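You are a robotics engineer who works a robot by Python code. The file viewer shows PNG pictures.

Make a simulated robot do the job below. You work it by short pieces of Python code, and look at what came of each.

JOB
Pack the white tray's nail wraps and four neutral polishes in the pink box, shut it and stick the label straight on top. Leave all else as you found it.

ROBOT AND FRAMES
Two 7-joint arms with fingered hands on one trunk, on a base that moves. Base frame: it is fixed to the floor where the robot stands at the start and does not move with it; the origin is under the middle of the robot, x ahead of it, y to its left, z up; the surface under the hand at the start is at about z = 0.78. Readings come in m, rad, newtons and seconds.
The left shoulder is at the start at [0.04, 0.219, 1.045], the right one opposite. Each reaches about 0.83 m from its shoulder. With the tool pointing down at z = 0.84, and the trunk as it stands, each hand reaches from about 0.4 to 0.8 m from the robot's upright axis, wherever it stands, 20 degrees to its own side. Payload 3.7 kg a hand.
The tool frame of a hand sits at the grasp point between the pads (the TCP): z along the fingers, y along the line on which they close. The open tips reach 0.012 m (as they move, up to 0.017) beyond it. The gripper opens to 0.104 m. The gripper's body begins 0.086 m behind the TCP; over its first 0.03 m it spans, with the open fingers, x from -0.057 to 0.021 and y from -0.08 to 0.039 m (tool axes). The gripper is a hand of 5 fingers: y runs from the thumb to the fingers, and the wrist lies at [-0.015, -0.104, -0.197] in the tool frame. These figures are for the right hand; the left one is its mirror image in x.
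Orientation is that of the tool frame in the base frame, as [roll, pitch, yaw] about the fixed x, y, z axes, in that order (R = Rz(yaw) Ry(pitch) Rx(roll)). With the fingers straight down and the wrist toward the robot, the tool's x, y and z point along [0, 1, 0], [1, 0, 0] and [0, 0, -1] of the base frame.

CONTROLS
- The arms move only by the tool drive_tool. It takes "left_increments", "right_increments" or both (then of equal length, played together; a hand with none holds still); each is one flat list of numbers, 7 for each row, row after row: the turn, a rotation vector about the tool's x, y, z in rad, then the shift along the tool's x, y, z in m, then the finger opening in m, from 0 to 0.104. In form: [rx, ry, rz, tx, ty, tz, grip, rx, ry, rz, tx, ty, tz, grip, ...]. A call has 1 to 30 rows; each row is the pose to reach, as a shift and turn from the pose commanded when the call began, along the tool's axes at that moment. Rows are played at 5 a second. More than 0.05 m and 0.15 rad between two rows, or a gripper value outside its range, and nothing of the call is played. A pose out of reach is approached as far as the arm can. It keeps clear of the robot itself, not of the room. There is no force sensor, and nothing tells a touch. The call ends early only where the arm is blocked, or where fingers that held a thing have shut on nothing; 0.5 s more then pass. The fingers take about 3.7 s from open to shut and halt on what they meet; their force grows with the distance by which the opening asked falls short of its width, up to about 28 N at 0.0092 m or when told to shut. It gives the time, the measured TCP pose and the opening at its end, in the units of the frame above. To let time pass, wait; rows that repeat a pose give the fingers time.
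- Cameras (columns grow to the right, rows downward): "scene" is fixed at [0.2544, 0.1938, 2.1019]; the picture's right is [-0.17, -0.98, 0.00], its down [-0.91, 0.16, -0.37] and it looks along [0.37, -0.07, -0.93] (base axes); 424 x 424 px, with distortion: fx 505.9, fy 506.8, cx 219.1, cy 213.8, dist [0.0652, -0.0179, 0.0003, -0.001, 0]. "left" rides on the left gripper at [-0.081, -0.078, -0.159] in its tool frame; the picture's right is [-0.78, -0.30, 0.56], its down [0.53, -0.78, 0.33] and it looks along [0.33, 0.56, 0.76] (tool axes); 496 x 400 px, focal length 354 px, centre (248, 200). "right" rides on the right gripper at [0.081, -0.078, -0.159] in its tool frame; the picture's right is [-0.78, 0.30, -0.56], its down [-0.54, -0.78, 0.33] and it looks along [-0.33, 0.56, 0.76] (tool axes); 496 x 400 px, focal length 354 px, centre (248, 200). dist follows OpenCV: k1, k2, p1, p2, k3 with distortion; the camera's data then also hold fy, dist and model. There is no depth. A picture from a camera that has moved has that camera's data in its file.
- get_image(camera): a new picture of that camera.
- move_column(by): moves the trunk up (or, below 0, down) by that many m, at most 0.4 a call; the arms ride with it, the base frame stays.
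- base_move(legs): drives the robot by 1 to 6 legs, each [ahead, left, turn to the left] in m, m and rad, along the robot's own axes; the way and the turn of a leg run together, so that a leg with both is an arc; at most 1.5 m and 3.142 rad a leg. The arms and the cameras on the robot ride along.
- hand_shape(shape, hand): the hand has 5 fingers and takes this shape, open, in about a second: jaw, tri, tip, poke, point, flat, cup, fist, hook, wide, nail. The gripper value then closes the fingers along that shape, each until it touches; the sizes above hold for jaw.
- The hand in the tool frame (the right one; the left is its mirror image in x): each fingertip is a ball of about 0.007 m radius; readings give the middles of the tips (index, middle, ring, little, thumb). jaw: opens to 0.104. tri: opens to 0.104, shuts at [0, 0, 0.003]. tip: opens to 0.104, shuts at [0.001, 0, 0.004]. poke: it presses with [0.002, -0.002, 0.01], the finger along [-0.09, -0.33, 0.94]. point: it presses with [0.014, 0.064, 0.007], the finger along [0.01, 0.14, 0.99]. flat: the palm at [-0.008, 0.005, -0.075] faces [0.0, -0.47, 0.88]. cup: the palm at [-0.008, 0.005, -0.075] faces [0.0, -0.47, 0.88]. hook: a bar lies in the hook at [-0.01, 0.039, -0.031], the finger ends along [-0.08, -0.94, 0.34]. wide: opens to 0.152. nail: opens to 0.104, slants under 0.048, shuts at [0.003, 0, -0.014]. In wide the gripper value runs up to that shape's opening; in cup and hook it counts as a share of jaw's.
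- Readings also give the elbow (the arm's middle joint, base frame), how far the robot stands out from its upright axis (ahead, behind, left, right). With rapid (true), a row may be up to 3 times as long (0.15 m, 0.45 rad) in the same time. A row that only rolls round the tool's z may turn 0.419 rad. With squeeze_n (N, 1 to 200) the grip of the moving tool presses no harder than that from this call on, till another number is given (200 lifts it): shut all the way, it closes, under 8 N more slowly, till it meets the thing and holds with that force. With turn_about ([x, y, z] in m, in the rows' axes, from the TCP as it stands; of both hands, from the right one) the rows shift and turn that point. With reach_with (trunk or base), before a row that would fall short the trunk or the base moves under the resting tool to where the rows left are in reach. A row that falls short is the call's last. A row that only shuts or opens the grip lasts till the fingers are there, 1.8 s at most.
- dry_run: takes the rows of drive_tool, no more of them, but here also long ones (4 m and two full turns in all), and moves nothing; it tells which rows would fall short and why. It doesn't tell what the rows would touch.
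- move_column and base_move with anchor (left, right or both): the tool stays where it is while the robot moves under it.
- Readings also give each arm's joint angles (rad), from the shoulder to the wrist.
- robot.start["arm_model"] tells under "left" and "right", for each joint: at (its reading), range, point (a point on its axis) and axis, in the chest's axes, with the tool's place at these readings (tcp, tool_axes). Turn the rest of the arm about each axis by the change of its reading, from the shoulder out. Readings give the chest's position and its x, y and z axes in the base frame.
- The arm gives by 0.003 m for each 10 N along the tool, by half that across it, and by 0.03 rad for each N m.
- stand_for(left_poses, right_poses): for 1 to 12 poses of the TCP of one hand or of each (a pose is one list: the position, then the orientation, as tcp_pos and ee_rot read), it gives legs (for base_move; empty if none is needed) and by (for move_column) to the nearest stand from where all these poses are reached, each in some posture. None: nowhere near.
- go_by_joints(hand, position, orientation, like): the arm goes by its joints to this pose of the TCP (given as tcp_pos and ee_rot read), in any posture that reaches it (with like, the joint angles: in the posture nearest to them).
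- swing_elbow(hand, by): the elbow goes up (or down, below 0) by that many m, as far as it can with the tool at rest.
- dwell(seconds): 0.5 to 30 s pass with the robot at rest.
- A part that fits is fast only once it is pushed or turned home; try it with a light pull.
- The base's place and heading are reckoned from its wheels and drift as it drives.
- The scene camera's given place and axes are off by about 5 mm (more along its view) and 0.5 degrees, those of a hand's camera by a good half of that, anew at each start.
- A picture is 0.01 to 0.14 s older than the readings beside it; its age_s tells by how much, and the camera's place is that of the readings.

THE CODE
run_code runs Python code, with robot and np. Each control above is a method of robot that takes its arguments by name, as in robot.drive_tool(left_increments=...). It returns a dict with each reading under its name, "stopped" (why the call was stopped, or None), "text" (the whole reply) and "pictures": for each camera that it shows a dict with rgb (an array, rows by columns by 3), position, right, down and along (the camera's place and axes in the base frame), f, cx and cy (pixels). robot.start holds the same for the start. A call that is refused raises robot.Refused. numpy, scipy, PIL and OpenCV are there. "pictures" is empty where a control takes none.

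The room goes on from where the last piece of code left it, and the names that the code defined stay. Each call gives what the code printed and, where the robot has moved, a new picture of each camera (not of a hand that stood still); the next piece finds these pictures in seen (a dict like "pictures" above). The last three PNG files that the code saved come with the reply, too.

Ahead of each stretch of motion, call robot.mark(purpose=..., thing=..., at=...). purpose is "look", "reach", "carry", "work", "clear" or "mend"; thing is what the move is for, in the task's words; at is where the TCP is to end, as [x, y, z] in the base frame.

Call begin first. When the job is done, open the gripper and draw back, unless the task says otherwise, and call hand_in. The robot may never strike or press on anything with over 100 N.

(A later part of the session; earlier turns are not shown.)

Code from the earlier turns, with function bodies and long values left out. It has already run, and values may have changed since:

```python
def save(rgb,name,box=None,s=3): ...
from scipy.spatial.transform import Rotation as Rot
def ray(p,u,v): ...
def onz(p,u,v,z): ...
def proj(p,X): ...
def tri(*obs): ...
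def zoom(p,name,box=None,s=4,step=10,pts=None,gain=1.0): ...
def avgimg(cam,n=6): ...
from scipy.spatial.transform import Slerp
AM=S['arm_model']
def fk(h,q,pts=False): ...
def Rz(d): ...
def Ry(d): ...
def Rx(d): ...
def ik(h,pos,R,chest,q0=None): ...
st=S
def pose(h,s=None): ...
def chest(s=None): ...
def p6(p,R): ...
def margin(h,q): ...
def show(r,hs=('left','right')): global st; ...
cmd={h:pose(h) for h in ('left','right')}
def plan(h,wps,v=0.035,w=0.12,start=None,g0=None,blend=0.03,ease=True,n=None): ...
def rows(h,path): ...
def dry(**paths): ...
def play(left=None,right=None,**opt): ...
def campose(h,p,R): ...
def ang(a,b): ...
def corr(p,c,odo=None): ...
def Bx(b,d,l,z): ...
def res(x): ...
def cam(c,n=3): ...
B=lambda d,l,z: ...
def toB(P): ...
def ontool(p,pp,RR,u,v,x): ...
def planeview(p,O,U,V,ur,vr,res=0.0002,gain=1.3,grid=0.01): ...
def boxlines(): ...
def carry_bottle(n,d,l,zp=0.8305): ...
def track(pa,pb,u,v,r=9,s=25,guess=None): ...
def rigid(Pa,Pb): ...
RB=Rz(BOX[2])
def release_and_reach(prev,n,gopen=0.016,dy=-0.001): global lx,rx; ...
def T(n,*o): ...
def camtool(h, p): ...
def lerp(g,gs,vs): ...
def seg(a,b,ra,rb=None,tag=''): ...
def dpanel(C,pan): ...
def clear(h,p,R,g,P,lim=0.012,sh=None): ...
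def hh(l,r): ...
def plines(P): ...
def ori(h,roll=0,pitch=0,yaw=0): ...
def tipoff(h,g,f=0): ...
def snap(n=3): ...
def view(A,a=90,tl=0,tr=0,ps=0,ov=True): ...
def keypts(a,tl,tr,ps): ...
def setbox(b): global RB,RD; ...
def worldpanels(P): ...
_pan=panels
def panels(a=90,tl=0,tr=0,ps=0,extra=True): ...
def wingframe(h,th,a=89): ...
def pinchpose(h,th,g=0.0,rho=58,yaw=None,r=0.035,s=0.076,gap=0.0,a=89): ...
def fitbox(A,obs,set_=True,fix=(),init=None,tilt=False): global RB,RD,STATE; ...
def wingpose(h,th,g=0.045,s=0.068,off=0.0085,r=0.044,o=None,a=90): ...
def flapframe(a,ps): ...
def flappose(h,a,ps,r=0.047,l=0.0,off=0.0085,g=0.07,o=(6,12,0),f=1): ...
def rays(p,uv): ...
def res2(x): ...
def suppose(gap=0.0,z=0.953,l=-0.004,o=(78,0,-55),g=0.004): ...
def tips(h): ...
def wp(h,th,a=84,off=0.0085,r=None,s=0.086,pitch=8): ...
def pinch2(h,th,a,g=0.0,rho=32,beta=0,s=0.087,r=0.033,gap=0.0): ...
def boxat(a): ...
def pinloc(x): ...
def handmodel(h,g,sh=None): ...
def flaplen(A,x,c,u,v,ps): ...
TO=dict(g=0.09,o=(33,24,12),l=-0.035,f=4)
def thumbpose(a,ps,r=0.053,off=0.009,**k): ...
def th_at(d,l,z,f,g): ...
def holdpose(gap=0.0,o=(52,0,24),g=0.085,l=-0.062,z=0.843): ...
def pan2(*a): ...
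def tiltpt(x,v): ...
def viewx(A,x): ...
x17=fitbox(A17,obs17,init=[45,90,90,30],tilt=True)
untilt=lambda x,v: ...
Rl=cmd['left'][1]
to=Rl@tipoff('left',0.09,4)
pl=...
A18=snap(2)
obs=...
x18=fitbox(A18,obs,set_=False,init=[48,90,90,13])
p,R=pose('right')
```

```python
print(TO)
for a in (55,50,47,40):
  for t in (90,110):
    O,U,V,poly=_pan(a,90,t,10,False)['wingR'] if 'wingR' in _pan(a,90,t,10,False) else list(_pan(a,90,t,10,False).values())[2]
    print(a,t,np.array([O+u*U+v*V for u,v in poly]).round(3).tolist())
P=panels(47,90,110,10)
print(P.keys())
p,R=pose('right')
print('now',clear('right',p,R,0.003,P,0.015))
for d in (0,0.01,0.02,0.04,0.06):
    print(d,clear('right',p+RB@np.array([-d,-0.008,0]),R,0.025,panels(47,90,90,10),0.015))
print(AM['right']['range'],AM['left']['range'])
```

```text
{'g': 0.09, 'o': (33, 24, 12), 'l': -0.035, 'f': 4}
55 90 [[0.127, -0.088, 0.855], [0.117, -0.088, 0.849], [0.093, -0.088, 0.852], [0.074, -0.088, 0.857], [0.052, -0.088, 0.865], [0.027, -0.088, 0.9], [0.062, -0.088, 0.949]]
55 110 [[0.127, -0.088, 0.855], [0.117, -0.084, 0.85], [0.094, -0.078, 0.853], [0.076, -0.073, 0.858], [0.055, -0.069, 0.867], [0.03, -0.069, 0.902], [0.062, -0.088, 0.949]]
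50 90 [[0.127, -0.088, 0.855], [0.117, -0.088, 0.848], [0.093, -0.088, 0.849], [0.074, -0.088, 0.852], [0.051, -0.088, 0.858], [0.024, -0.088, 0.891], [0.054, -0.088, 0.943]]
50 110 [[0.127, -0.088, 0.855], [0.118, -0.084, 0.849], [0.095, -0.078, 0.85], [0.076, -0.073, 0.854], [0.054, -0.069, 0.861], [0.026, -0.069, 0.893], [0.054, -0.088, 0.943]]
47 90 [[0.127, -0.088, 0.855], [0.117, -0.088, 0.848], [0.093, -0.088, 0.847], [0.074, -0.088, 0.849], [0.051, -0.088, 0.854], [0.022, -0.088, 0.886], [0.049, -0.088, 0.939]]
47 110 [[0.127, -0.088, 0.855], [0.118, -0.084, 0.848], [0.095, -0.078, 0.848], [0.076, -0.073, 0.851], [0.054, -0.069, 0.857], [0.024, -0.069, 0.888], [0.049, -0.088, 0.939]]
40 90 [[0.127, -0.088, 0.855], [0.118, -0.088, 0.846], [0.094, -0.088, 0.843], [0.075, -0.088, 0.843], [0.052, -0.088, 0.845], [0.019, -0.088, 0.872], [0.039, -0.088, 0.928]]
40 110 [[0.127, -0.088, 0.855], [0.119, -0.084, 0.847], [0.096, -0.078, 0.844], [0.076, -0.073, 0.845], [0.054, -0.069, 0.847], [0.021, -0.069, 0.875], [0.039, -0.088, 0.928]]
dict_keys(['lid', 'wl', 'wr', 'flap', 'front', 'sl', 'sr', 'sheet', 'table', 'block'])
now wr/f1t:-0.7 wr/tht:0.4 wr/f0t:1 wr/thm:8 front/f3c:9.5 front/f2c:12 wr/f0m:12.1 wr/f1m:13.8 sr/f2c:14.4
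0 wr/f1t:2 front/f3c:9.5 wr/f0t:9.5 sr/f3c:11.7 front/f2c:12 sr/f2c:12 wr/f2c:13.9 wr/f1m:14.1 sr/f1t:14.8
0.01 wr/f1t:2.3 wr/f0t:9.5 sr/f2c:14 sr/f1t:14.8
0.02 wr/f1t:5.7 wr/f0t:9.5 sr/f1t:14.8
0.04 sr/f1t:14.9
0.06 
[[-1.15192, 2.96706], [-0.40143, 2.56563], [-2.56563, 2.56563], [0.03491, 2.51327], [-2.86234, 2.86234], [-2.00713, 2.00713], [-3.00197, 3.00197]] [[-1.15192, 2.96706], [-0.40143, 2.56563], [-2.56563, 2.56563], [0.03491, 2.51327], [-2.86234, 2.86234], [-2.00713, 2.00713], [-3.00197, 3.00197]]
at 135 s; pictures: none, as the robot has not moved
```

```python
b0=np.array(x18[:3]); 
def boxabout(b,piv,yaw,shift=(0,0)):
    w=np.array(b[:2])+(Rz(b[2])@np.r_[piv,0])[:2]+shift
    return np.r_[w-(Rz(yaw)@np.r_[piv,0])[:2],yaw]
b1=boxabout(b0,(0.045,-0.045),-12); print(b1)
qr=np.array(st['right_joint angles']); ql=np.array(st['left_joint angles'])
def rep(h,row,P,q0):
    q,e=ik(h,row[0],row[1],chest(),q0); return '%s e%.4f m%s q%s | %s'%(h[0],e,margin(h,q),q.round(2),clear(h,*row,P,0.010))
setbox(b0)
for o in [(20,32,35),(15,35,35),(25,30,30)]:
  for a,ps in [(47,20),(25,25),(4,35),(5,60)]:
    L=thumbpose(a,ps,r=0.05,o=o,l=-0.035); print(o,a,ps,rep('left',L,pan2(a,90,90,ps),ql))
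L=thumbpose(5,60,r=0.05,o=(20,32,35),l=-0.035)
for o in [(52,0,24),(52,0,0),(52,15,0),(60,15,0),(65,15,10),(50,25,0),(70,25,0)]:
    H=holdpose(0,o=o); print(o,rep('right',H,pan2(5,90,90,60),qr),hh(L,H))
setbox(b1); print('end')
for a,ps in [(5,60),(8,75),(33,108),(15,98),(3,92)]:
  for ol in [(10,40,10),(20,35,12)]:
    L=thumbpose(a,ps,r=0.05,o=ol,l=-0.035); print(ol,a,ps,rep('left',L,pan2(a,90,90,ps),ql))
  for o in [(52,0,24),(60,5,24)]:
    H=holdpose(0,o=o); print('   ',o,rep('right',H,pan2(a,90,90,ps),qr),hh(L,H))
setbox(b0)
```

```text
5 25 l e0.0000 m(0.49, 3) q[ 0.89  0.34 -1.22  2.02 -0.12 -1.38  1.51] | flap/tht:0
(20, 32, 35) 4 35 l e0.0000 m(0.58, 3) q[ 0.74  0.34 -1.26  1.93 -0.3  -1.25  1.58] | flap/tht:0
(20, 32, 35) 5 60 l e0.0000 m(0.63, 3) q[ 0.71  0.35 -1.25  1.88 -0.32 -1.19  1.59] | flap/tht:0 lid/f2c:3.5 lid/f3c:4.5 flap/f2c:4.9 lid/f1t:9 flap/f3c:9.2
(15, 35, 35) 47 20 l e0.0000 m(0.51, 3) q[ 1.06  0.35 -1.18  2.    0.01 -1.44  1.42] | flap/tht:-0
(15, 35, 35) 25 25 l e0.0000 m(0.49, 3) q[ 0.91  0.32 -1.27  2.02 -0.19 -1.44  1.48] | flap/tht:0
(15, 35, 35) 4 35 l e0.0000 m(0.59, 3) q[ 0.76  0.32 -1.32  1.92 -0.37 -1.33  1.56] | flap/tht:0
(15, 35, 35) 5 60 l e0.0000 m(0.64, 3) q[ 0.74  0.33 -1.32  1.87 -0.39 -1.26  1.57] | flap/tht:0 flap/f2c:7.8 lid/f2c:7.8
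(25, 30, 30) 47 20 l e0.0000 m(0.51, 3) q[ 1.01  0.37 -1.11  2.    0.06 -1.43  1.53] | flap/tht:-0
(25, 30, 30) 25 25 l e0.0000 m(0.49, 3) q[ 0.86  0.34 -1.19  2.03 -0.14 -1.42  1.59] | flap/tht:0
(25, 30, 30) 4 35 l e0.0000 m(0.58, 3) q[ 0.71  0.34 -1.24  1.93 -0.31 -1.29  1.66] | flap/tht:0
(25, 30, 30) 5 60 l e0.0000 m(0.63, 3) q[ 0.68  0.35 -1.23  1.88 -0.33 -1.22  1.68] | lid/f3c:-1.6 lid/f2c:-1.2 flap/tht:0 flap/f2c:2.1 lid/f1t:4 flap/f3c:5.8
(52, 0, 24) r e0.0436 m(0.1, 3) q[ 1.23  0.05 -0.89  0.13  1.92 -1.45 -0.72] | sheet/palm:-0.9 back/f0t:0 sheet/f3c:3.3 sr/tht:3.8 lid/f0t:4.2 back/f1t:4.5 back/f0m:6.4 lid/f0m:6.4 back/f2c:6.8 (40, 'f0t', 'tht')
(52, 0, 0) r e0.0001 m(0.45, 1) q[ 0.82  0.04 -0.13  0.83  1.14 -1.33 -0.21] | wr/thm:-9.8 wr/tht:-7.7 sr/thm:-7.6 lid/thm:-4.6 back/f0t:0 back/f1t:0 sr/tht:0.3 lid/tht:0.8 back/f0m:1.4 lid/f0m:1.4 lid/f0t:1.8 back/f1p:2.5 sr/f2c:3.4 sr/f1p:4.5 sr/f1m:4.9 back/f1m:5 wr/f0m:5.9 sr/thenar:6.2 back/f0p:6.4 lid/f0p:6.5 sr/f0m:6.6 sr/f0p:6.8 sr/f1t:8.1 wr/f0p:8.2 lid/thenar:8.7 wr/thenar:8.7 lid/f1m:8.8 (11, 'f0t', 'thenar')
(52, 15, 0) r e0.0001 m(0.54, 1) q[ 0.6   0.14 -0.29  1.17  1.26 -0.99 -0.08] | sr/thenar:-16.5 wr/thenar:-13.7 lid/thenar:-13.1 wr/thm:-10.8 back/f1p:-4.8 back/f0m:-3.6 lid/f0m:-3.6 sr/f2c:-3.1 back/f1m:-2.8 sr/thm:-2.8 sr/f1m:-2.7 back/f0t:-2.3 lid/f0t:-2.3 lid/thm:-2 sr/f1p:-1.4 back/f1t:0 wr/f0m:0.6 back/f0p:2.7 lid/f0p:2.8 wr/f0p:2.9 lid/f1m:3.3 sr/f0m:4.1 sr/f0p:4.3 wr/f1m:4.4 sr/f1t:4.6 wr/f2c:4.9 lid/f1p:6.1 wr/f1t:6.5 wr/f1p:7.4 wr/f0t:7.9 lid/f1t:8.4 (6, 'f0t', 'thenar')
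(60, 15, 0) r e0.0001 m(0.38, 6) q[ 1.02  0.5  -1.41  1.08 -0.45  0.47  2.62] | sr/thenar:-19.9 wr/thenar:-11.9 wr/thm:-11.5 lid/thenar:-9.2 sr/f2c:-5.5 back/f0m:-5 lid/f0m:-5 back/f1p:-3.9 sr/thm:-3.5 sr/f1m:-2.6 back/f1m:-2.5 back/f0t:-2.3 wr/f0m:-2.3 lid/f0t:-1.9 back/f0p:-1.3 sr/f0m:-0.6 sr/f0p:-0.6 sr/f1p:-0.6 lid/f0p:-0.3 wr/f0p:-0.1 back/f1t:0 lid/thm:1.2 wr/f2c:2.5 wr/f1m:5 sr/f1t:5.2 lid/f1m:6.3 wr/f0t:7.1 wr/f1t:7.4 lid/f1p:8.2 sr/f3c:8.4 wr/f1p:8.7 (10, 'f0t', 'thenar')
(65, 15, 10) r e0.0002 m(0.45, 6) q[ 1.03  0.34 -1.32  0.68 -0.44  0.91  2.55] | sr/thm:-10.4 wr/thm:-10.4 sr/thenar:-2.5 sr/f0m:-2.4 sr/f0p:-2.4 back/f0m:-2.3 back/f0p:-2.3 lid/f0m:-2.3 wr/tht:-2.2 sr/f2c:-1.7 back/f0t:0 wr/f0m:0.5 lid/f0p:0.7 lid/f0t:0.8 back/f1p:1.1 back/f1t:1.3 wr/f0p:2.4 sr/f1m:3.3 sr/f1p:3.7 back/f1m:4.1 wr/thenar:5.5 sr/tht:5.8 wr/f2c:7.1 lid/thenar:7.4 wr/f0t:8.3 lid/thm:8.7 sr/f1t:8.8 back/f2c:9.9 (23, 'f0t', 'thenar')
(50, 25, 0) r e0.0001 m(0.51, 6) q[ 1.    0.56 -1.45  1.31 -0.45  0.1   2.49] | wr/thenar:-16.7 sr/thenar:-16.3 lid/thenar:-15 sr/f2c:-9.3 back/f1m:-8.4 back/f1p:-8.4 sr/f1m:-7.6 back/f0m:-6.4 lid/f0m:-6.4 back/f0t:-5 lid/f0t:-4.9 sr/f1p:-4.4 back/f1t:-1.8 wr/f2c:-1.3 wr/f0m:-0.1 lid/f1m:0.1 wr/f1m:0.2 lid/f0p:1.8 wr/f0p:1.8 sr/f1t:2.7 wr/thm:3.4 wr/f1t:3.5 lid/f1p:3.6 back/f0p:3.8 wr/f1p:4 sr/f3c:5.1 sr/f0m:5.2 sr/f0p:5.2 flap/thenar:6.2 lid/f1t:6.2 sr/palm:6.6 front/thenar:7.3 wr/f0t:7.3 lid/thm:9 (8, 'f0t', 'palm')
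(70, 25, 0) r e0.0001 m(0.51, 6) q[ 0.8   0.48 -1.17  1.15 -0.36  0.36  2.5 ] | sr/thenar:-21.3 wr/thenar:-15.6 sr/f2c:-10.1 back/f0m:-9.2 wr/f2c:-9.2 lid/f0m:-8.9 back/f1m:-8.2 wr/f0m:-7.9 back/f1p:-7.5 sr/f1m:-7.4 sr/f0p:-6.7 sr/f0m:-6.3 sr/f3c:-6.2 back/f0t:-5 lid/f0p:-4.4 wr/f0p:-4.4 lid/thenar:-3.9 sr/f1p:-3.5 back/f0p:-3.4 lid/f0t:-2.6 back/f1t:-1.8 wr/f3c:1.8 wr/f1m:2.3 sr/palm:3.8 sr/f1t:5 wr/f0t:5.4 wr/thm:5.4 wr/f1p:5.7 front/thenar:6.7 wr/f1t:7.3 table/f3c:8.4 lid/f1m:9.1 (18, 'f0t', 'thenar')
end
(10, 40, 10) 5 60 l e0.0000 m(0.55, 3) q[ 0.69  0.45 -1.31  1.96 -0.49 -1.19  1.52] | flap/tht:-0
(20, 35, 12) 5 60 l e0.0000 m(0.55, 3) q[ 0.63  0.49 -1.17  1.96 -0.33 -1.01  1.54] | flap/tht:-0 flap/f3c:5.5 lid/f3c:5.5 flap/f2c:5.6 lid/f2c:5.6
    (52, 0, 24) r e0.0001 m(0.62, 1) q[ 0.77  0.22 -0.32  0.95  1.35 -1.22 -0.11] | back/f0t:0 sr/tht:3.8 lid/f0t:4.2 back/f1t:4.5 back/f0m:6.4 lid/f0m:6.4 back/f2c:6.8 (70, 'f0t', 'tht')
    (60, 5, 24) r e0.0003 m(0.63, 1) q[ 0.7   0.23 -0.29  0.96  1.49 -1.14 -0.13] | sr/tht:-4.2 back/f0t:0 back/f1t:3.7 wr/tht:3.8 back/f2c:4.2 lid/f0t:4.3 back/f0m:5.7 lid/f0m:5.8 sr/f2c:8.2 sr/f0p:9.9 (68, 'f0t', 'tht')
(10, 40, 10) 8 75 l e0.0000 m(0.58, 3) q[ 0.7   0.44 -1.3   1.94 -0.48 -1.16  1.52] | flap/tht:-0 flap/f2c:7.8 lid/f2c:7.8
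(20, 35, 12) 8 75 l e0.0000 m(0.58, 3) q[ 0.64  0.49 -1.16  1.93 -0.32 -0.99  1.53] | flap/f2c:-2.8 lid/f2c:-2.8 flap/f3c:-2.4 lid/f3c:-2.4 flap/tht:-0
    (52, 0, 24) r e0.0001 m(0.62, 1) q[ 0.77  0.22 -0.32  0.95  1.35 -1.22 -0.11] | back/f0t:0 sr/tht:3.8 lid/f0t:4.2 back/f1t:4.5 back/f0m:6.4 lid/f0m:6.4 back/f2c:6.8 (71, 'f1t', 'f0t')
    (60, 5, 24) r e0.0003 m(0.63, 1) q[ 0.7   0.23 -0.29  0.96  1.49 -1.14 -0.13] | sr/tht:-4.2 back/f0t:0 back/f1t:3.7 wr/tht:3.8 back/f2c:4.2 lid/f0t:4.3 back/f0m:5.7 lid/f0m:5.8 sr/f2c:8.2 sr/f0p:9.9 (70, 'f0t', 'tht')
(10, 40, 10) 33 108 l e0.0000 m(0.57, 3) q[ 0.81  0.43 -1.25  1.95 -0.33 -1.19  1.44] | flap/tht:-0 flap/f2c:2.5 lid/f2c:2.5 flap/f3c:5.6 lid/f3c:5.6
(20, 35, 12) 33 108 l e0.0000 m(0.57, 3) q[ 0.76  0.48 -1.13  1.94 -0.16 -1.03  1.46] | lid/f3c:-3.9 lid/f2c:-3.8 flap/f3c:-3.4 flap/f2c:-3.1 flap/tht:-0
    (52, 0, 24) r e0.0001 m(0.62, 1) q[ 0.77  0.22 -0.32  0.95  1.35 -1.22 -0.11] | back/f0t:0 sr/tht:3.8 lid/f0t:4.2 back/f1t:4.5 back/f0m:6.4 lid/f0m:6.4 back/f2c:6.8 (79, 'tht', 'tht')
    (60, 5, 24) r e0.0003 m(0.63, 1) q[ 0.7   0.23 -0.29  0.96  1.49 -1.14 -0.13] | sr/tht:-4.2 back/f0t:0 back/f1t:3.7 back/f2c:4.2 lid/f0t:4.3 back/f0m:5.7 lid/f0m:5.8 wr/tht:6.1 sr/f2c:8.2 sr/f0p:9.9 (73, 'tht', 'tht')
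(10, 40, 10) 15 98 l e0.0000 m(0.61, 3) q[ 0.73  0.43 -1.28  1.91 -0.44 -1.14  1.5 ] | front/tht:-1.2 flap/tht:-0 lid/f2c:0.3 flap/f2c:0.4 flap/f3c:2.5 lid/f3c:2.5 front/thm:8.8
(20, 35, 12) 15 98 l e0.0000 m(0.61, 3) q[ 0.67  0.47 -1.14  1.9  -0.27 -0.97  1.51] | lid/f2c:-5.8 lid/f3c:-5.6 front/tht:-1.2 flap/tht:-0 flap/f3c:0.9 flap/f2c:1.1 front/thm:6.4 flap/thm:9.6
    (52, 0, 24) r e0.0001 m(0.62, 1) q[ 0.77  0.22 -0.32  0.95  1.35 -1.22 -0.11] | back/f0t:0 sr/tht:3.8 lid/f0t:4.2 back/f1t:4.5 back/f0m:6.4 lid/f0m:6.4 back/f2c:6.8 (64, 'f1t', 'f0t')
    (60, 5, 24) r e0.0003 m(0.63, 1) q[ 0.7   0.23 -0.29  0.96  1.49 -1.14 -0.13] | sr/tht:-4.2 back/f0t:0 back/f1t:3.7 wr/tht:3.8 back/f2c:4.2 lid/f0t:4.3 back/f0m:5.7 lid/f0m:5.8 sr/f2c:8.2 sr/f0p:9.9 (64, 'f1t', 'f0t')
(10, 40, 10) 3 92 l e0.0000 m(0.67, 3) q[ 0.7   0.43 -1.29  1.84 -0.5  -1.09  1.56] | front/tht:-2.3 lid/f2c:-1.2 flap/tht:-0 lid/f3c:1.4 flap/f2c:2.4 flap/f3c:3.3 front/thm:7.7 front/f2c:9.2
(20, 35, 12) 3 92 l e0.0000 m(0.68, 3) q[ 0.62  0.46 -1.14  1.84 -0.34 -0.91  1.54] | lid/f2c:-9.3 lid/f3c:-9 front/tht:-2.3 lid/f1t:-1 flap/tht:-0 flap/f3c:3.9 front/thenar:4 flap/f2c:4.2 lid/f0t:4.9 flap/thenar:5.1 lid/thenar:5.1 front/thm:5.3 flap/thm:7.9
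    (52, 0, 24) r e0.0001 m(0.62, 1) q[ 0.77  0.22 -0.32  0.95  1.35 -1.22 -0.11] | back/f0t:0 sr/tht:3.8 lid/f0t:4.2 back/f1t:4.5 back/f0m:6.4 lid/f0m:6.4 back/f2c:6.8 (49, 'f0t', 'f0t')
    (60, 5, 24) r e0.0003 m(0.63, 1) q[ 0.7   0.23 -0.29  0.96  1.49 -1.14 -0.13] | sr/tht:-4.2 back/f0t:0 back/f1t:3.7 wr/tht:3.8 back/f2c:4.2 lid/f0t:4.3 back/f0m:5.7 lid/f0m:5.8 sr/f2c:8.2 sr/f0p:9.9 (49, 'f0t', 'f0t')
at 135 s; pictures: none, as the robot has not moved
```

```python
def mind(h,row,P,skip=()):
    C,rr,tg=handmodel(h,row[2]); C=toB(row[0]+C@row[1].T); tg=np.array(tg); best=(9,'')
    for k,pan in P.items():
        d=dpanel(C,pan)-rr
        for kk,t in skip:
            if kk==k: d[tg==t]=9
        i=d.argmin()
        if d[i]<best[0]: best=(round(float(d[i]),4),k+'/'+tg[i])
    return best
import itertools,time
qh=np.array([0.77,0.22,-0.32,0.95,1.35,-1.22,-0.11])
def search(l,P,L,gs=(0.085,0.104),zs=(0.843,)):
    out=[]
    for o in itertools.product((30,40,50,60,70),(-10,0,10),(0,10,20,30,40)):
        for g in gs:
          for z in zs:
            H=holdpose(0,o=o,g=g,l=l,z=z); m=mind('right',H,P,[('back','f0t'),('back','f1t'),('lid','f0t'),('sr','f0t'),('sr','f1t'),('wr','f0t'),('lid','f1t')])
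            if m[0]<0.003: continue
            q,e=ik('right',H[0],H[1],chest(),qh)
            if e>0.002: continue
            out.append((m,o,g,z,margin('right',q),round(q[3],2),hh(L,H)))
    out.sort(key=lambda t:-t[0][0])
    for t in out[:12]: print(t)
t=time.time()
setbox(b0); search(-0.085,pan2(5,90,90,40),thumbpose(4,35,r=0.05,o=(10,42,35),l=0))
b1=boxabout(b0,(0.04,-0.04),-12); print(b1)
setbox(b1); search(-0.045,pan2(33,90,90,108),thumbpose(8,75,r=0.05,o=(10,42,10),l=0))
setbox(b0); print(time.time()-t)
```

```text
((0.0055, 'sr/f0m'), (30, -10, 10), 0.085, 0.843, (0.34, 3), np.float64(0.37), (82, 'f0t', 'tht'))
((0.0043, 'sr/f0m'), (30, 0, 20), 0.085, 0.843, (0.3, 3), np.float64(0.34), (91, 'f0t', 'thenar'))
((0.003, 'sr/f0m'), (30, 0, 10), 0.085, 0.843, (0.56, 1), np.float64(0.82), (76, 'f0t', 'thenar'))
[  0.5921  -0.0105 -12.    ]
((0.0082, 'lid/f0m'), (30, -10, 40), 0.085, 0.843, (0.48, 3), np.float64(0.52), (89, 'f0t', 'f0t'))
((0.0065, 'back/f0m'), (30, -10, 40), 0.104, 0.843, (0.53, 1), np.float64(0.62), (89, 'f0t', 'f0t'))
((0.005, 'back/f2c'), (40, 0, 40), 0.085, 0.843, (0.55, 1), np.float64(0.64), (89, 'f0t', 'f0t'))
((0.004, 'back/f2c'), (30, 0, 40), 0.085, 0.843, (0.6, 1), np.float64(0.88), (89, 'f0t', 'f0t'))
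((0.003, 'back/f2c'), (30, -10, 30), 0.085, 0.843, (0.58, 1), np.float64(0.87), (89, 'f0t', 'f0t'))
((0.003, 'back/f2c'), (50, -10, 30), 0.085, 0.843, (0.21, 3), np.float64(0.25), (89, 'f0t', 'f0t'))
2.266280174255371
at 135 s; pictures: none, as the robot has not moved
```

```python
setbox(b0)
OL=(10,42,35)
TP=lambda a,ps,r=0.05,l=0.0,o=None,off=0.009:thumbpose(a,ps,r=r,off=off,o=o or OL,l=l)
L1=plan('left',[TP(47,19,o=(18,33,33))],v=0.012,w=0.07)
for row in L1: print(toB(row[0]+row[1]@tipoff('left',row[2],4)),clear('left',*row,panels(47,90,110,12),0.01),hh(row,(*cmd['right'],0.003)))
print(clear('right',*pose('right'),0.003,panels(47,90,110,20),0.015))
p,R=cmd['right']
H0=holdpose(0.012,o=(30,0,12),l=-0.085)
sl=Slerp([0,1],Rot.from_matrix([R,H0[1]]))
R1=plan('right',[(p+RB@np.array([0,-0.007,0.001]),R,0.024)],n=3,ease=False)
R2=plan('right',[(p+RB@np.array([-0.046,-0.012,0.002]),R,0.026),(p+RB@np.array([-0.04,-0.085,0.0]),sl(0.25).as_matrix(),0.04),(H0[0]+RB@np.array([-0.004,-0.05,0.012]),H0[1],0.085)],start=R1[-1][:2],g0=0.024,v=0.025,w=0.13,blend=0.015)
RR=R1+R2
k0=9
sts=[(47,19)]*k0+[(47+(4-47)*u,19+(34-19)*u) for u in (np.cumsum([.5,1,1,1,1,1,1,1,1,.8,.4])/9.7)]
sts+= [sts[-1]]*(len(RR)-len(sts))
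LL_=[TP(a,ps,o=tuple(np.array((18,33,33))+(np.array(OL)-(18,33,33))*(47-a)/43)) for a,ps in sts]
q=qr
for i in range(max(len(RR),len(LL_))):
    row=RR[min(i,len(RR)-1)]; a,ps=sts[i]
    q,e=ik('right',row[0],row[1],chest(),q)
    print(i,round(a),toB(row[0]).round(3),round(row[2],3),q.round(2),round(e,4),clear('right',*row,pan2(a,90,90,ps),0.012),hh(LL_[i],row))
dry(right=RR)
```

```text
[ 0.0296 -0.0109  0.993 ]  (63, 'tht', 'thenar')
[ 0.0247 -0.0089  0.9895]  (59, 'tht', 'thenar')
[ 0.02   -0.0069  0.9859]  (56, 'tht', 'thenar')
[ 0.0153 -0.0049  0.9824] flap/tht:6.2 (53, 'tht', 'thenar')
[ 0.0107 -0.0027  0.9788] flap/tht:0.6 (50, 'tht', 'thenar')
[ 0.0069 -0.0009  0.9758] flap/tht:-4 flap/thm:7.1 (47, 'cam', 'cam')
[0.0052 0.     0.9744] flap/tht:-6.2 flap/thm:5 (46, 'cam', 'cam')
wr/f1t:-0.7 wr/tht:0.4 wr/f0t:1 wr/thm:8 front/f3c:9.5 front/f2c:12 wr/f0m:12.1 wr/f1m:13.8 sr/f2c:14.4
0 47 [ 0.04  -0.078  0.892] 0.008 [ 0.59  0.25 -0.89  1.9  -0.21 -1.61  2.67] 0.0 wr/f1t:-8.4 wr/f0t:-3.9 wr/f1m:1 wr/f0m:5.1 front/f3c:9.5 front/f2c:10.4 sr/f2c:11.6 (47, 'cam', 'wrist')
1 47 [ 0.04  -0.081  0.892] 0.016 [ 0.59  0.25 -0.89  1.9  -0.21 -1.6   2.67] 0.0 wr/f1t:-4.9 wr/f0t:2.7 wr/f1m:7.8 front/f3c:9.7 front/f2c:10.7 sr/f2c:11.1 wr/f0m:11.7 (47, 'cam', 'wrist')
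2 47 [ 0.04  -0.083  0.892] 0.024 [ 0.59  0.26 -0.89  1.9  -0.2  -1.6   2.67] 0.0 wr/f1t:1.2 wr/f0t:8.8 front/f3c:9.9 front/f2c:11 sr/f2c:11 (47, 'cam', 'wrist')
3 47 [ 0.026 -0.084  0.893] 0.025 [ 0.57  0.28 -0.88  1.95 -0.2  -1.62  2.67] 0.0 wr/f1t:4.4 wr/f0t:10.5 (47, 'cam', 'cam')
4 47 [ 0.004 -0.087  0.893] 0.026 [ 0.53  0.33 -0.88  2.03 -0.21 -1.64  2.67] 0.0  (45, 'cam', 'cam')
5 47 [-0.005 -0.099  0.893] 0.028 [ 0.51  0.42 -0.86  2.08 -0.15 -1.57  2.62] 0.0  (58, 'cam', 'cam')
6 47 [-0.004 -0.116  0.893] 0.031 [ 0.52  0.53 -0.84  2.08 -0.05 -1.42  2.54] 0.0  (80, 'cam', 'cam')
7 47 [-0.003 -0.134  0.892] 0.035 [ 0.54  0.63 -0.83  2.06  0.06 -1.26  2.45] 0.0  (101, 'cam', 'cam')
8 47 [-0.001 -0.149  0.892] 0.038 [ 0.57  0.72 -0.83  2.02  0.16 -1.11  2.35] 0.0  (121, 'cam', 'cam')
9 45 [ 0.003 -0.157  0.89 ] 0.041 [ 0.61  0.78 -0.85  1.97  0.27 -0.97  2.23] 0.0  (130, 'tht', 'tht')
10 40 [ 0.01  -0.16   0.887] 0.045 [ 0.66  0.81 -0.9   1.91  0.38 -0.84  2.09] 0.0  (129, 'tht', 'tht')
11 36 [ 0.019 -0.16   0.884] 0.049 [ 0.74  0.83 -0.96  1.83  0.5  -0.73  1.93] 0.0  (127, 'tht', 'tht')
12 31 [ 0.026 -0.159  0.881] 0.052 [ 0.82  0.84 -1.04  1.76  0.66 -0.63  1.74] 0.0  (127, 'tht', 'tht')
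13 27 [ 0.034 -0.159  0.878] 0.056 [ 0.91  0.83 -1.14  1.67  0.86 -0.54  1.5 ] 0.0  (127, 'f0t', 'tht')
14 23 [ 0.042 -0.158  0.875] 0.059 [ 0.99  0.81 -1.21  1.57  1.11 -0.5   1.2 ] 0.0  (120, 'f0t', 'tht')
15 18 [ 0.05  -0.158  0.872] 0.063 [ 1.01  0.77 -1.2   1.47  1.37 -0.53  0.84] 0.0  (114, 'f0t', 'tht')
16 14 [ 0.058 -0.157  0.869] 0.066 [ 1.02  0.7  -1.15  1.36  1.55 -0.61  0.53] 0.0  (109, 'f0t', 'tht')
17 9 [ 0.065 -0.157  0.866] 0.07 [ 1.04  0.63 -1.11  1.23  1.66 -0.72  0.28] 0.0  (106, 'f0t', 'tht')
18 6 [ 0.073 -0.156  0.863] 0.073 [ 1.07  0.55 -1.08  1.09  1.74 -0.83  0.07] 0.0  (106, 'f0t', 'tht')
19 4 [ 0.081 -0.156  0.86 ] 0.077 [ 1.11  0.47 -1.06  0.93  1.78 -0.94 -0.13] 0.0  (109, 'f0t', 'tht')
20 4 [ 0.089 -0.155  0.857] 0.081 [ 1.17  0.36 -1.05  0.73  1.81 -1.05 -0.32] 0.0  (116, 'f0t', 'tht')
21 4 [ 0.096 -0.155  0.855] 0.084 [ 1.24  0.25 -1.05  0.49  1.83 -1.15 -0.52] 0.0 sheet/palm:5.7 sheet/f3c:9.6 sheet/f1m:10.9 sheet/f1t:11.2 sheet/f1p:11.4 (122, 'f0t', 'tht')
22 4 [ 0.099 -0.155  0.853] 0.085 [ 1.29  0.15 -1.04  0.28  1.84 -1.21 -0.66] 0.0001 sheet/palm:2.3 sheet/f3c:6.1 sheet/f1m:8.9 sheet/f1t:9.2 sheet/f1p:9.6 (124, 'f0t', 'tht')
every row is in reach
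right fingertips at the last pose, as now bent (base frame): [[0.713, -0.14, 0.856], [0.722, -0.152, 0.848], [0.736, -0.2, 0.9], [0.741, -0.212, 0.898], [0.707, -0.154, 0.854]]
at 135 s; pictures: scene
```

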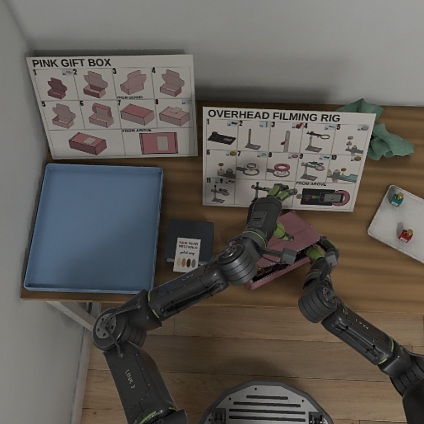

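```python
H0=holdpose(0.003,o=(30,0,10),l=-0.085); print(rep('right',H0,pan2(4,90,90,34),qh), clear('right',*H0,pan2(4,90,90,34),0.02))
sl=Slerp([0,1],Rot.from_matrix([R,H0[1]]))
R2=plan('right',[(p+RB@np.array([-0.046,-0.012,0.002]),R,0.026),(p+RB@np.array([-0.04,-0.08,0.003]),sl(0.25).as_matrix(),0.04),(H0[0]+RB@np.array([-0.012,-0.04,0.04]),H0[1],0.085)],start=R1[-1][:2],g0=0.024,v=0.025,w=0.13,blend=0.015)
RR=R1+R2
q=qr
for i in range(len(RR)):
    row=RR[i]; a,ps=sts[min(i,len(sts)-1)]
    q,e=ik('right',row[0],row[1],chest(),q)
    c=clear('right',*row,pan2(a,90,90,ps),0.012)
    if i>3 and c: print(i,c)
print(q)
robot.mark(purpose='reach',thing='front flap of the pink box',at=L1[-1][0].tolist())
play(left=L1)
A19=snap(3); view(A19,47,90,110,19)
```

```text
r e0.0000 m(0.55, 1) q[ 0.99  0.15 -0.5   0.79  1.2  -1.28 -0.33] | back/f0t:3 lid/f0t:5 sr/f1t:5.4 sr/f0t:5.5 back/f1t:5.7 sr/tht:5.7 sr/f0m:5.8 back/f0m:6.3 lid/f0m:6.9 wr/f0t:7.7 wr/f0m:9.7 back/f0t:3 lid/f0t:5 sr/f1t:5.4 sr/f0t:5.5 back/f1t:5.7 sr/tht:5.7 sr/f0m:5.8 back/f0m:6.3 lid/f0m:6.9 wr/f0t:7.7 wr/f0m:9.7 back/f1m:13.2 wr/tht:13.7 sr/f1m:13.9 sr/thm:15 wr/f1t:15.3 back/f0p:17.2 sr/f0p:17.2 lid/f1t:17.8 lid/tht:19.8 lid/f1m:19.9
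[ 1.2186  0.3713 -1.0755  0.7914  1.7826 -1.1351 -0.3232]
t 137.2 stopped: None
  left [0.6217, -0.0328, 1.0047] [2.566, 0.319, 1.294] gap 0.0892 q [1.026, 0.459, -1.136, 2.124, 0.059, -1.463, 1.459]
   err left [-0.0007 -0.0002  0.0009] [-0.3  0.1  0.1]
at 137 s; pictures: scene, left, a.png, b.png, c.png
```

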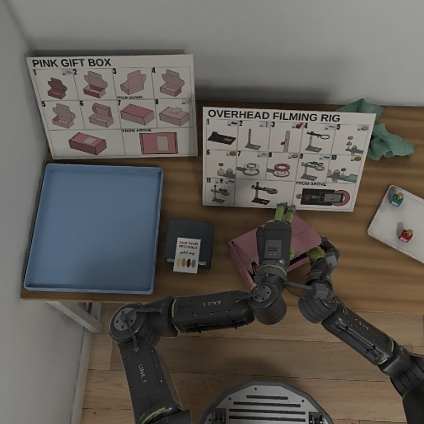

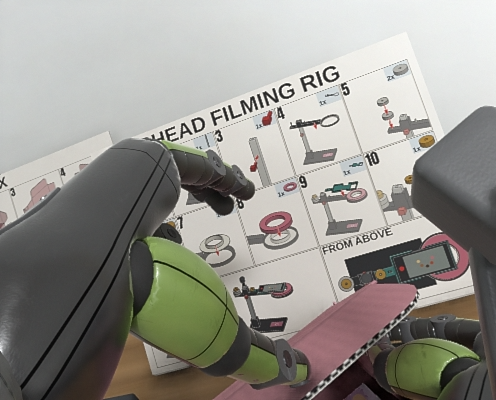

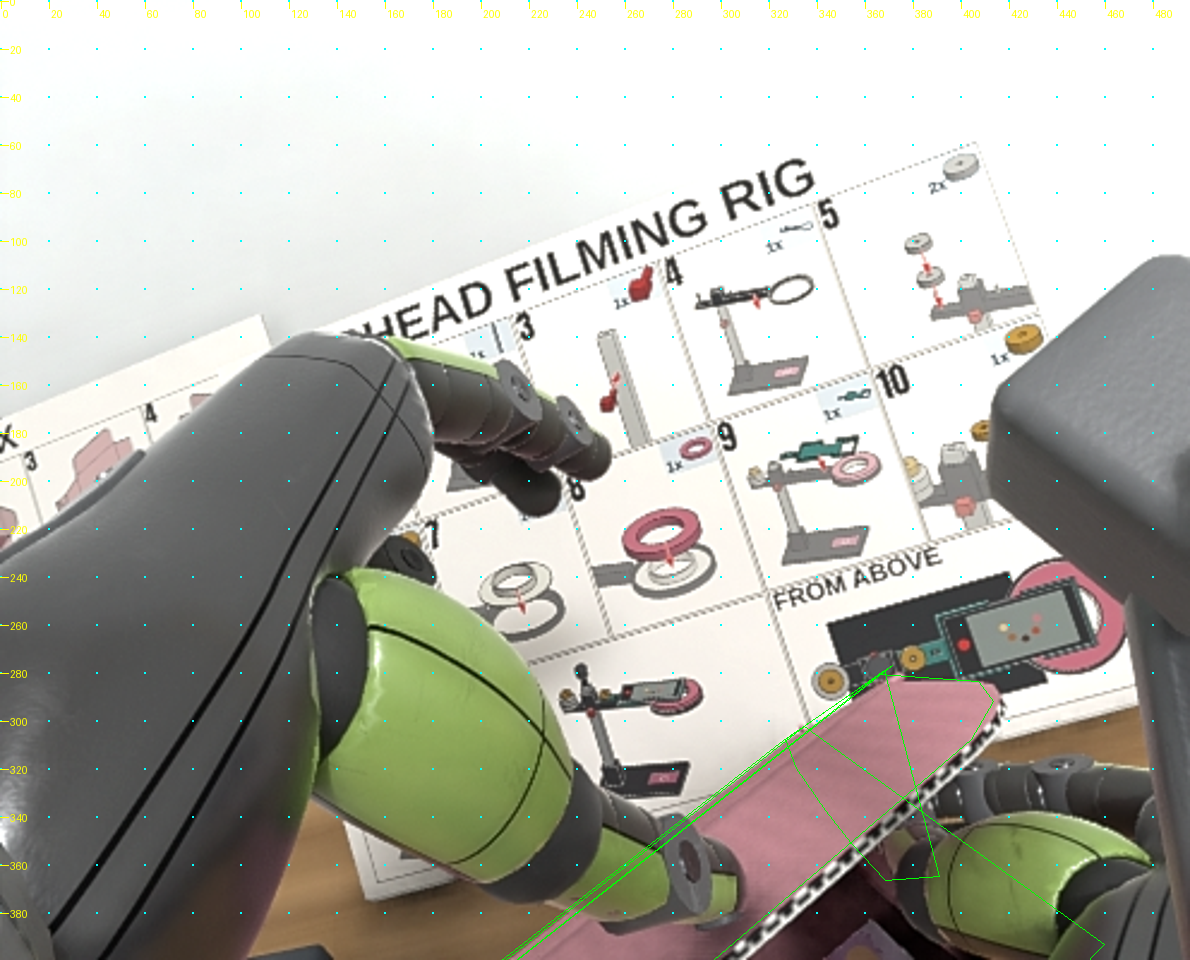

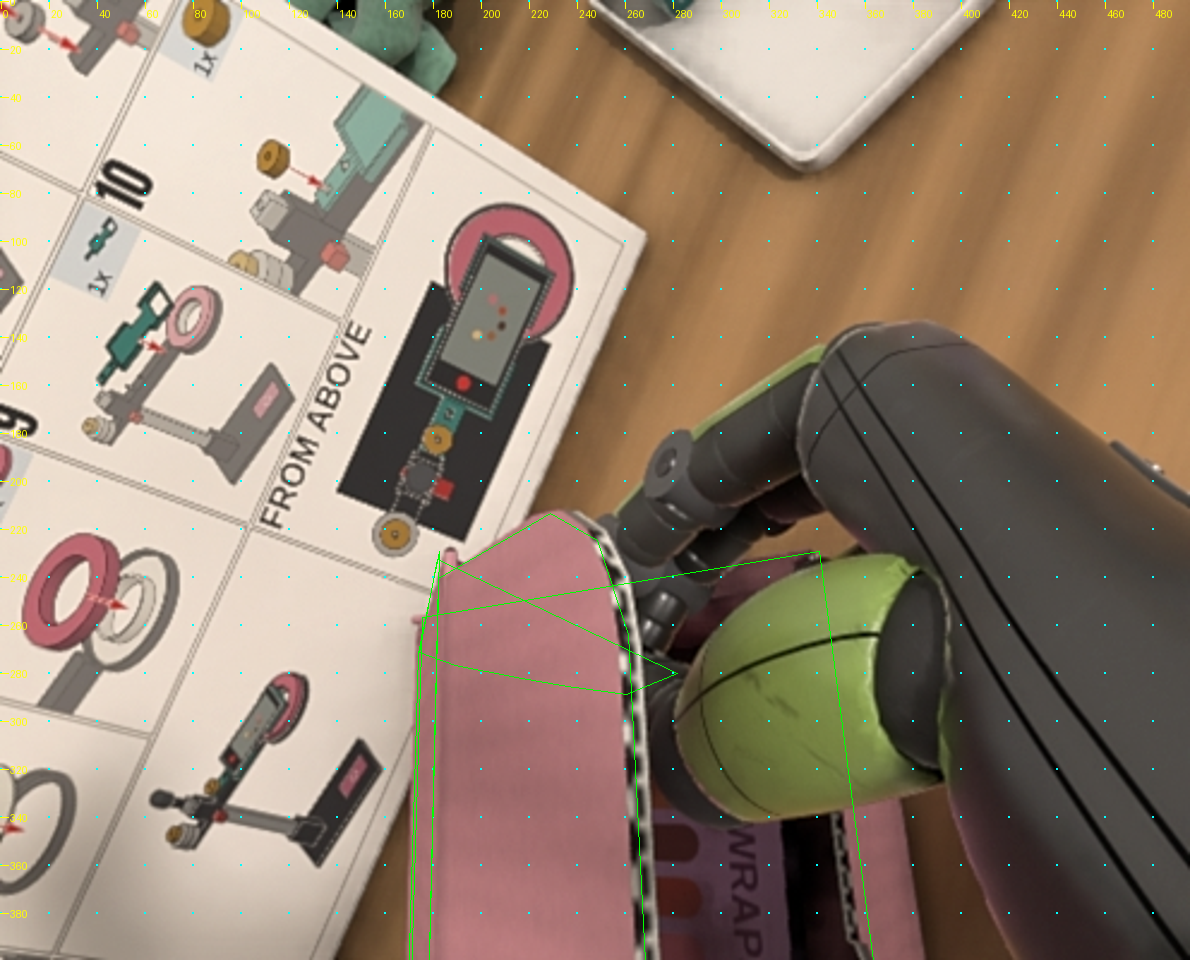

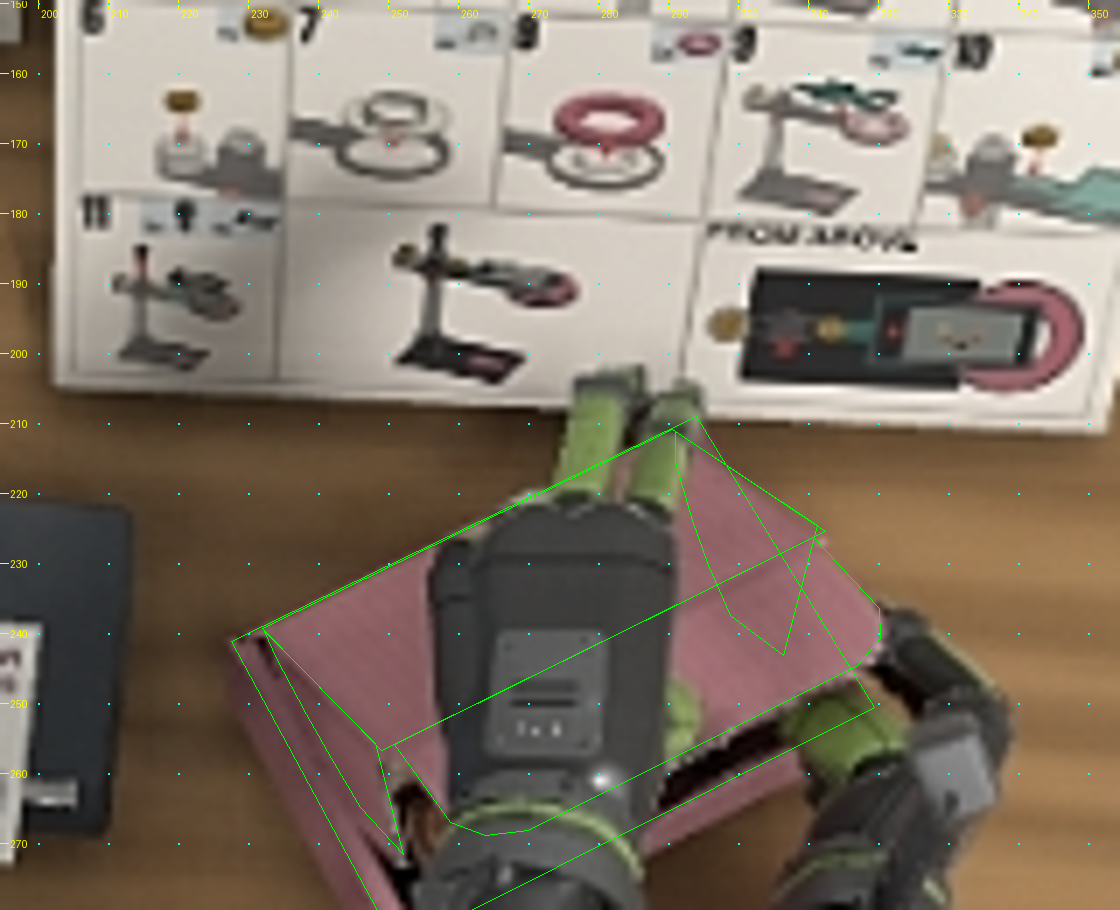

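```python
robot.mark(purpose='clear',thing='right wing of the lid',at=RR[7][0].tolist())
play(right=RR[:8])
A20=snap(3); view(A20,47,90,90,19)
```

```text
t 140.3 stopped: None
  right [0.6087, -0.1551, 0.8951] [-2.598, -0.996, -0.045] gap 0.035 q [0.517, 0.586, -0.792, 2.073, 0.035, -1.302, 2.417]
   err right [0.0001 0.0016 0.0011] [ 0.2 -0.3 -0.1]
at 140 s; pictures: scene, right, a.png, b.png, c.png
```

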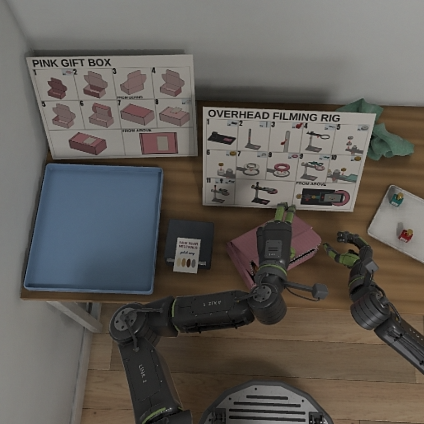

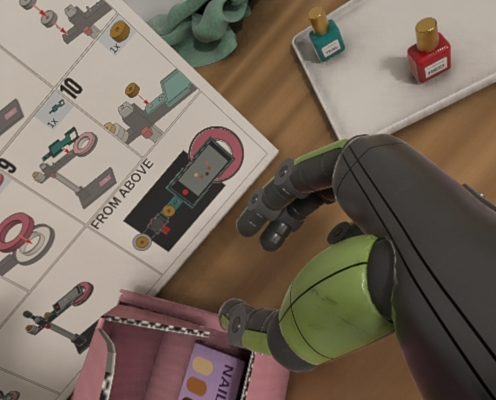

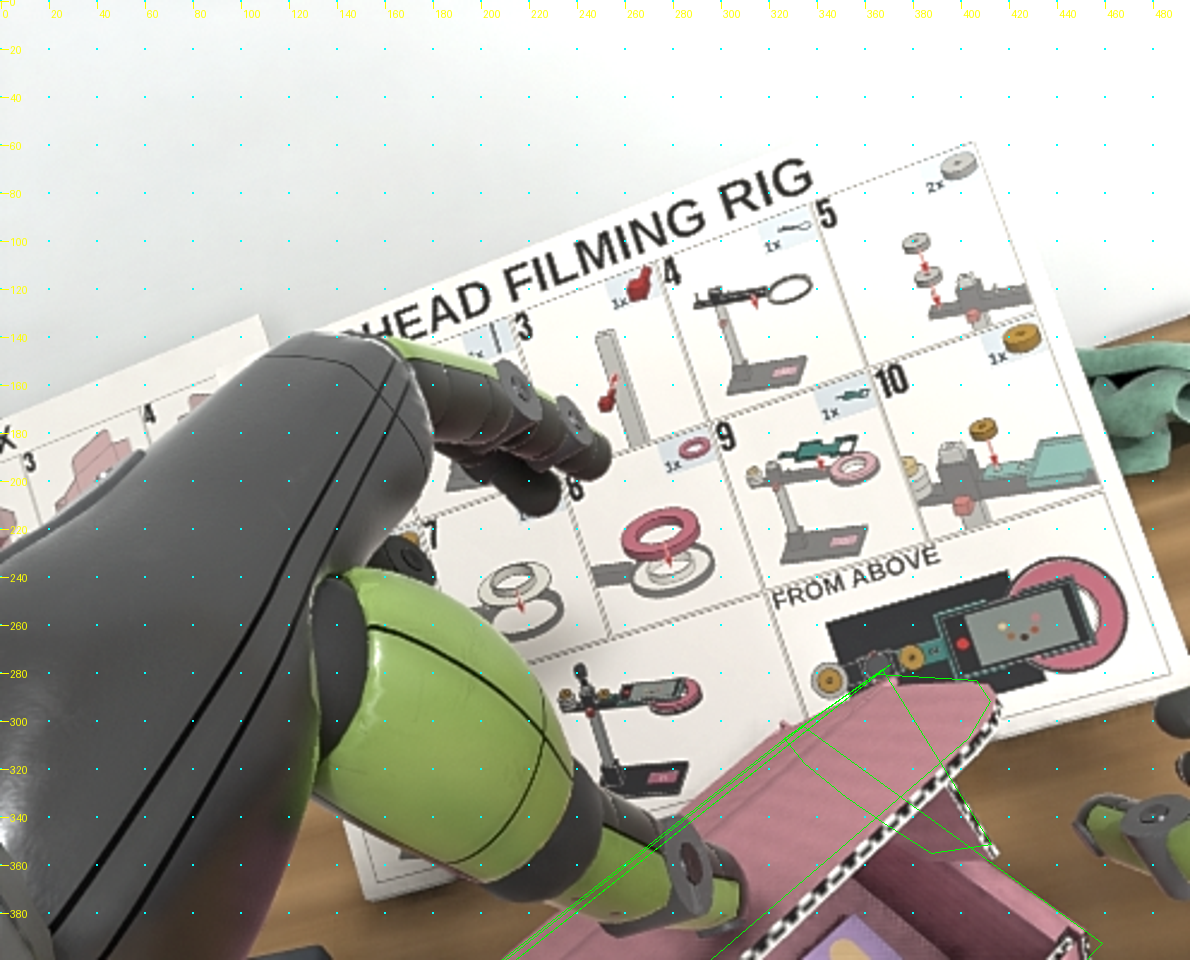

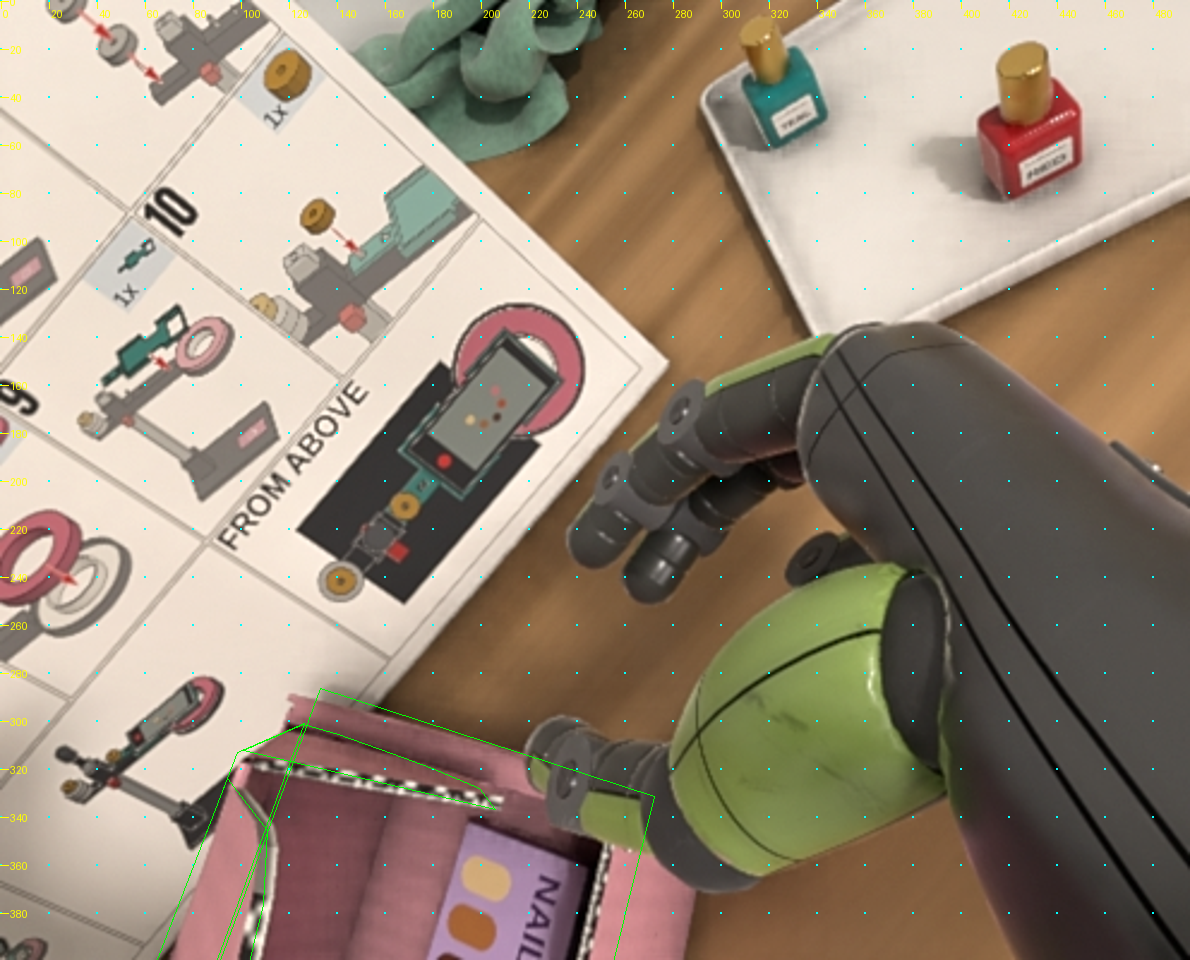

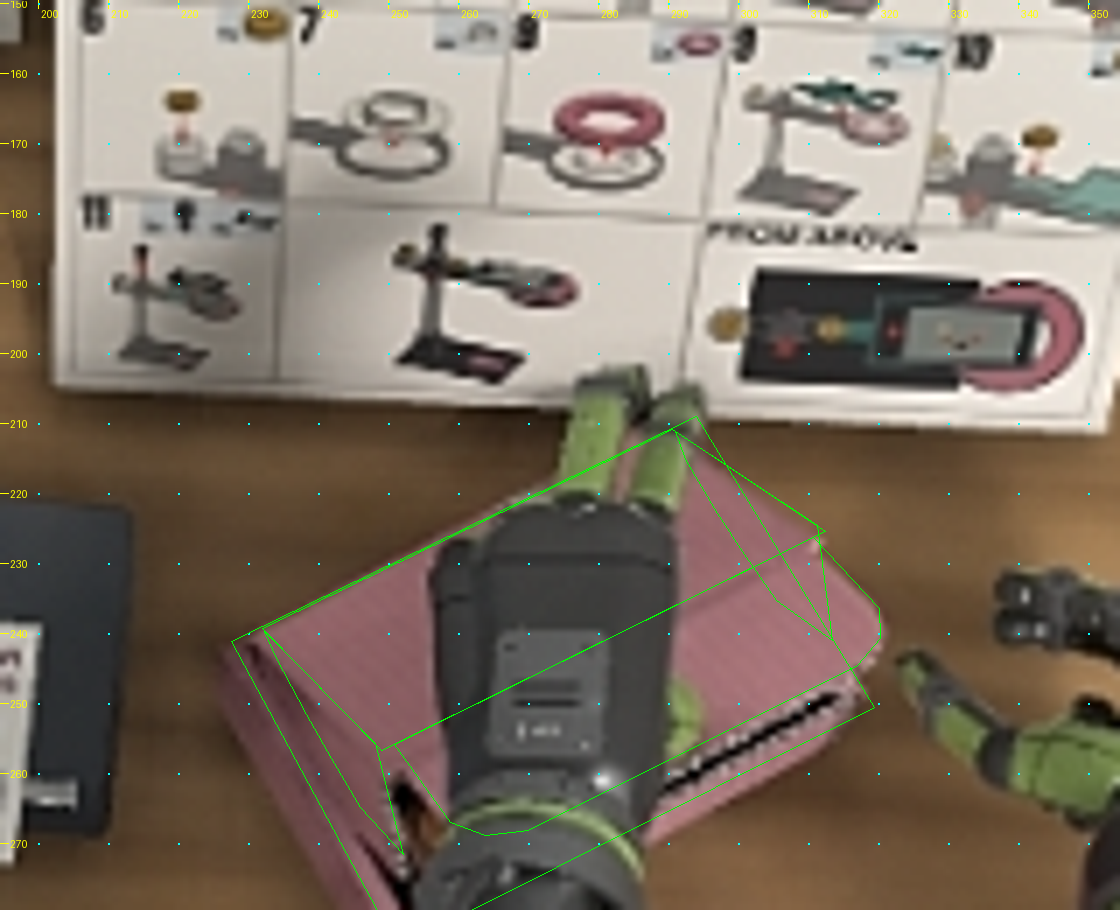

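```python
zoom(A20['right'],'a.png',(60,270,300,400),5,10,gain=1.5)
zoom(A20['left'],'b.png',(290,260,480,400),6,10,gain=1.3)
zoom(A20['scene'],'c.png',(215,200,335,300),9,10,gain=1.6)
```

```text
at 140 s; pictures: a.png, b.png, c.png
```

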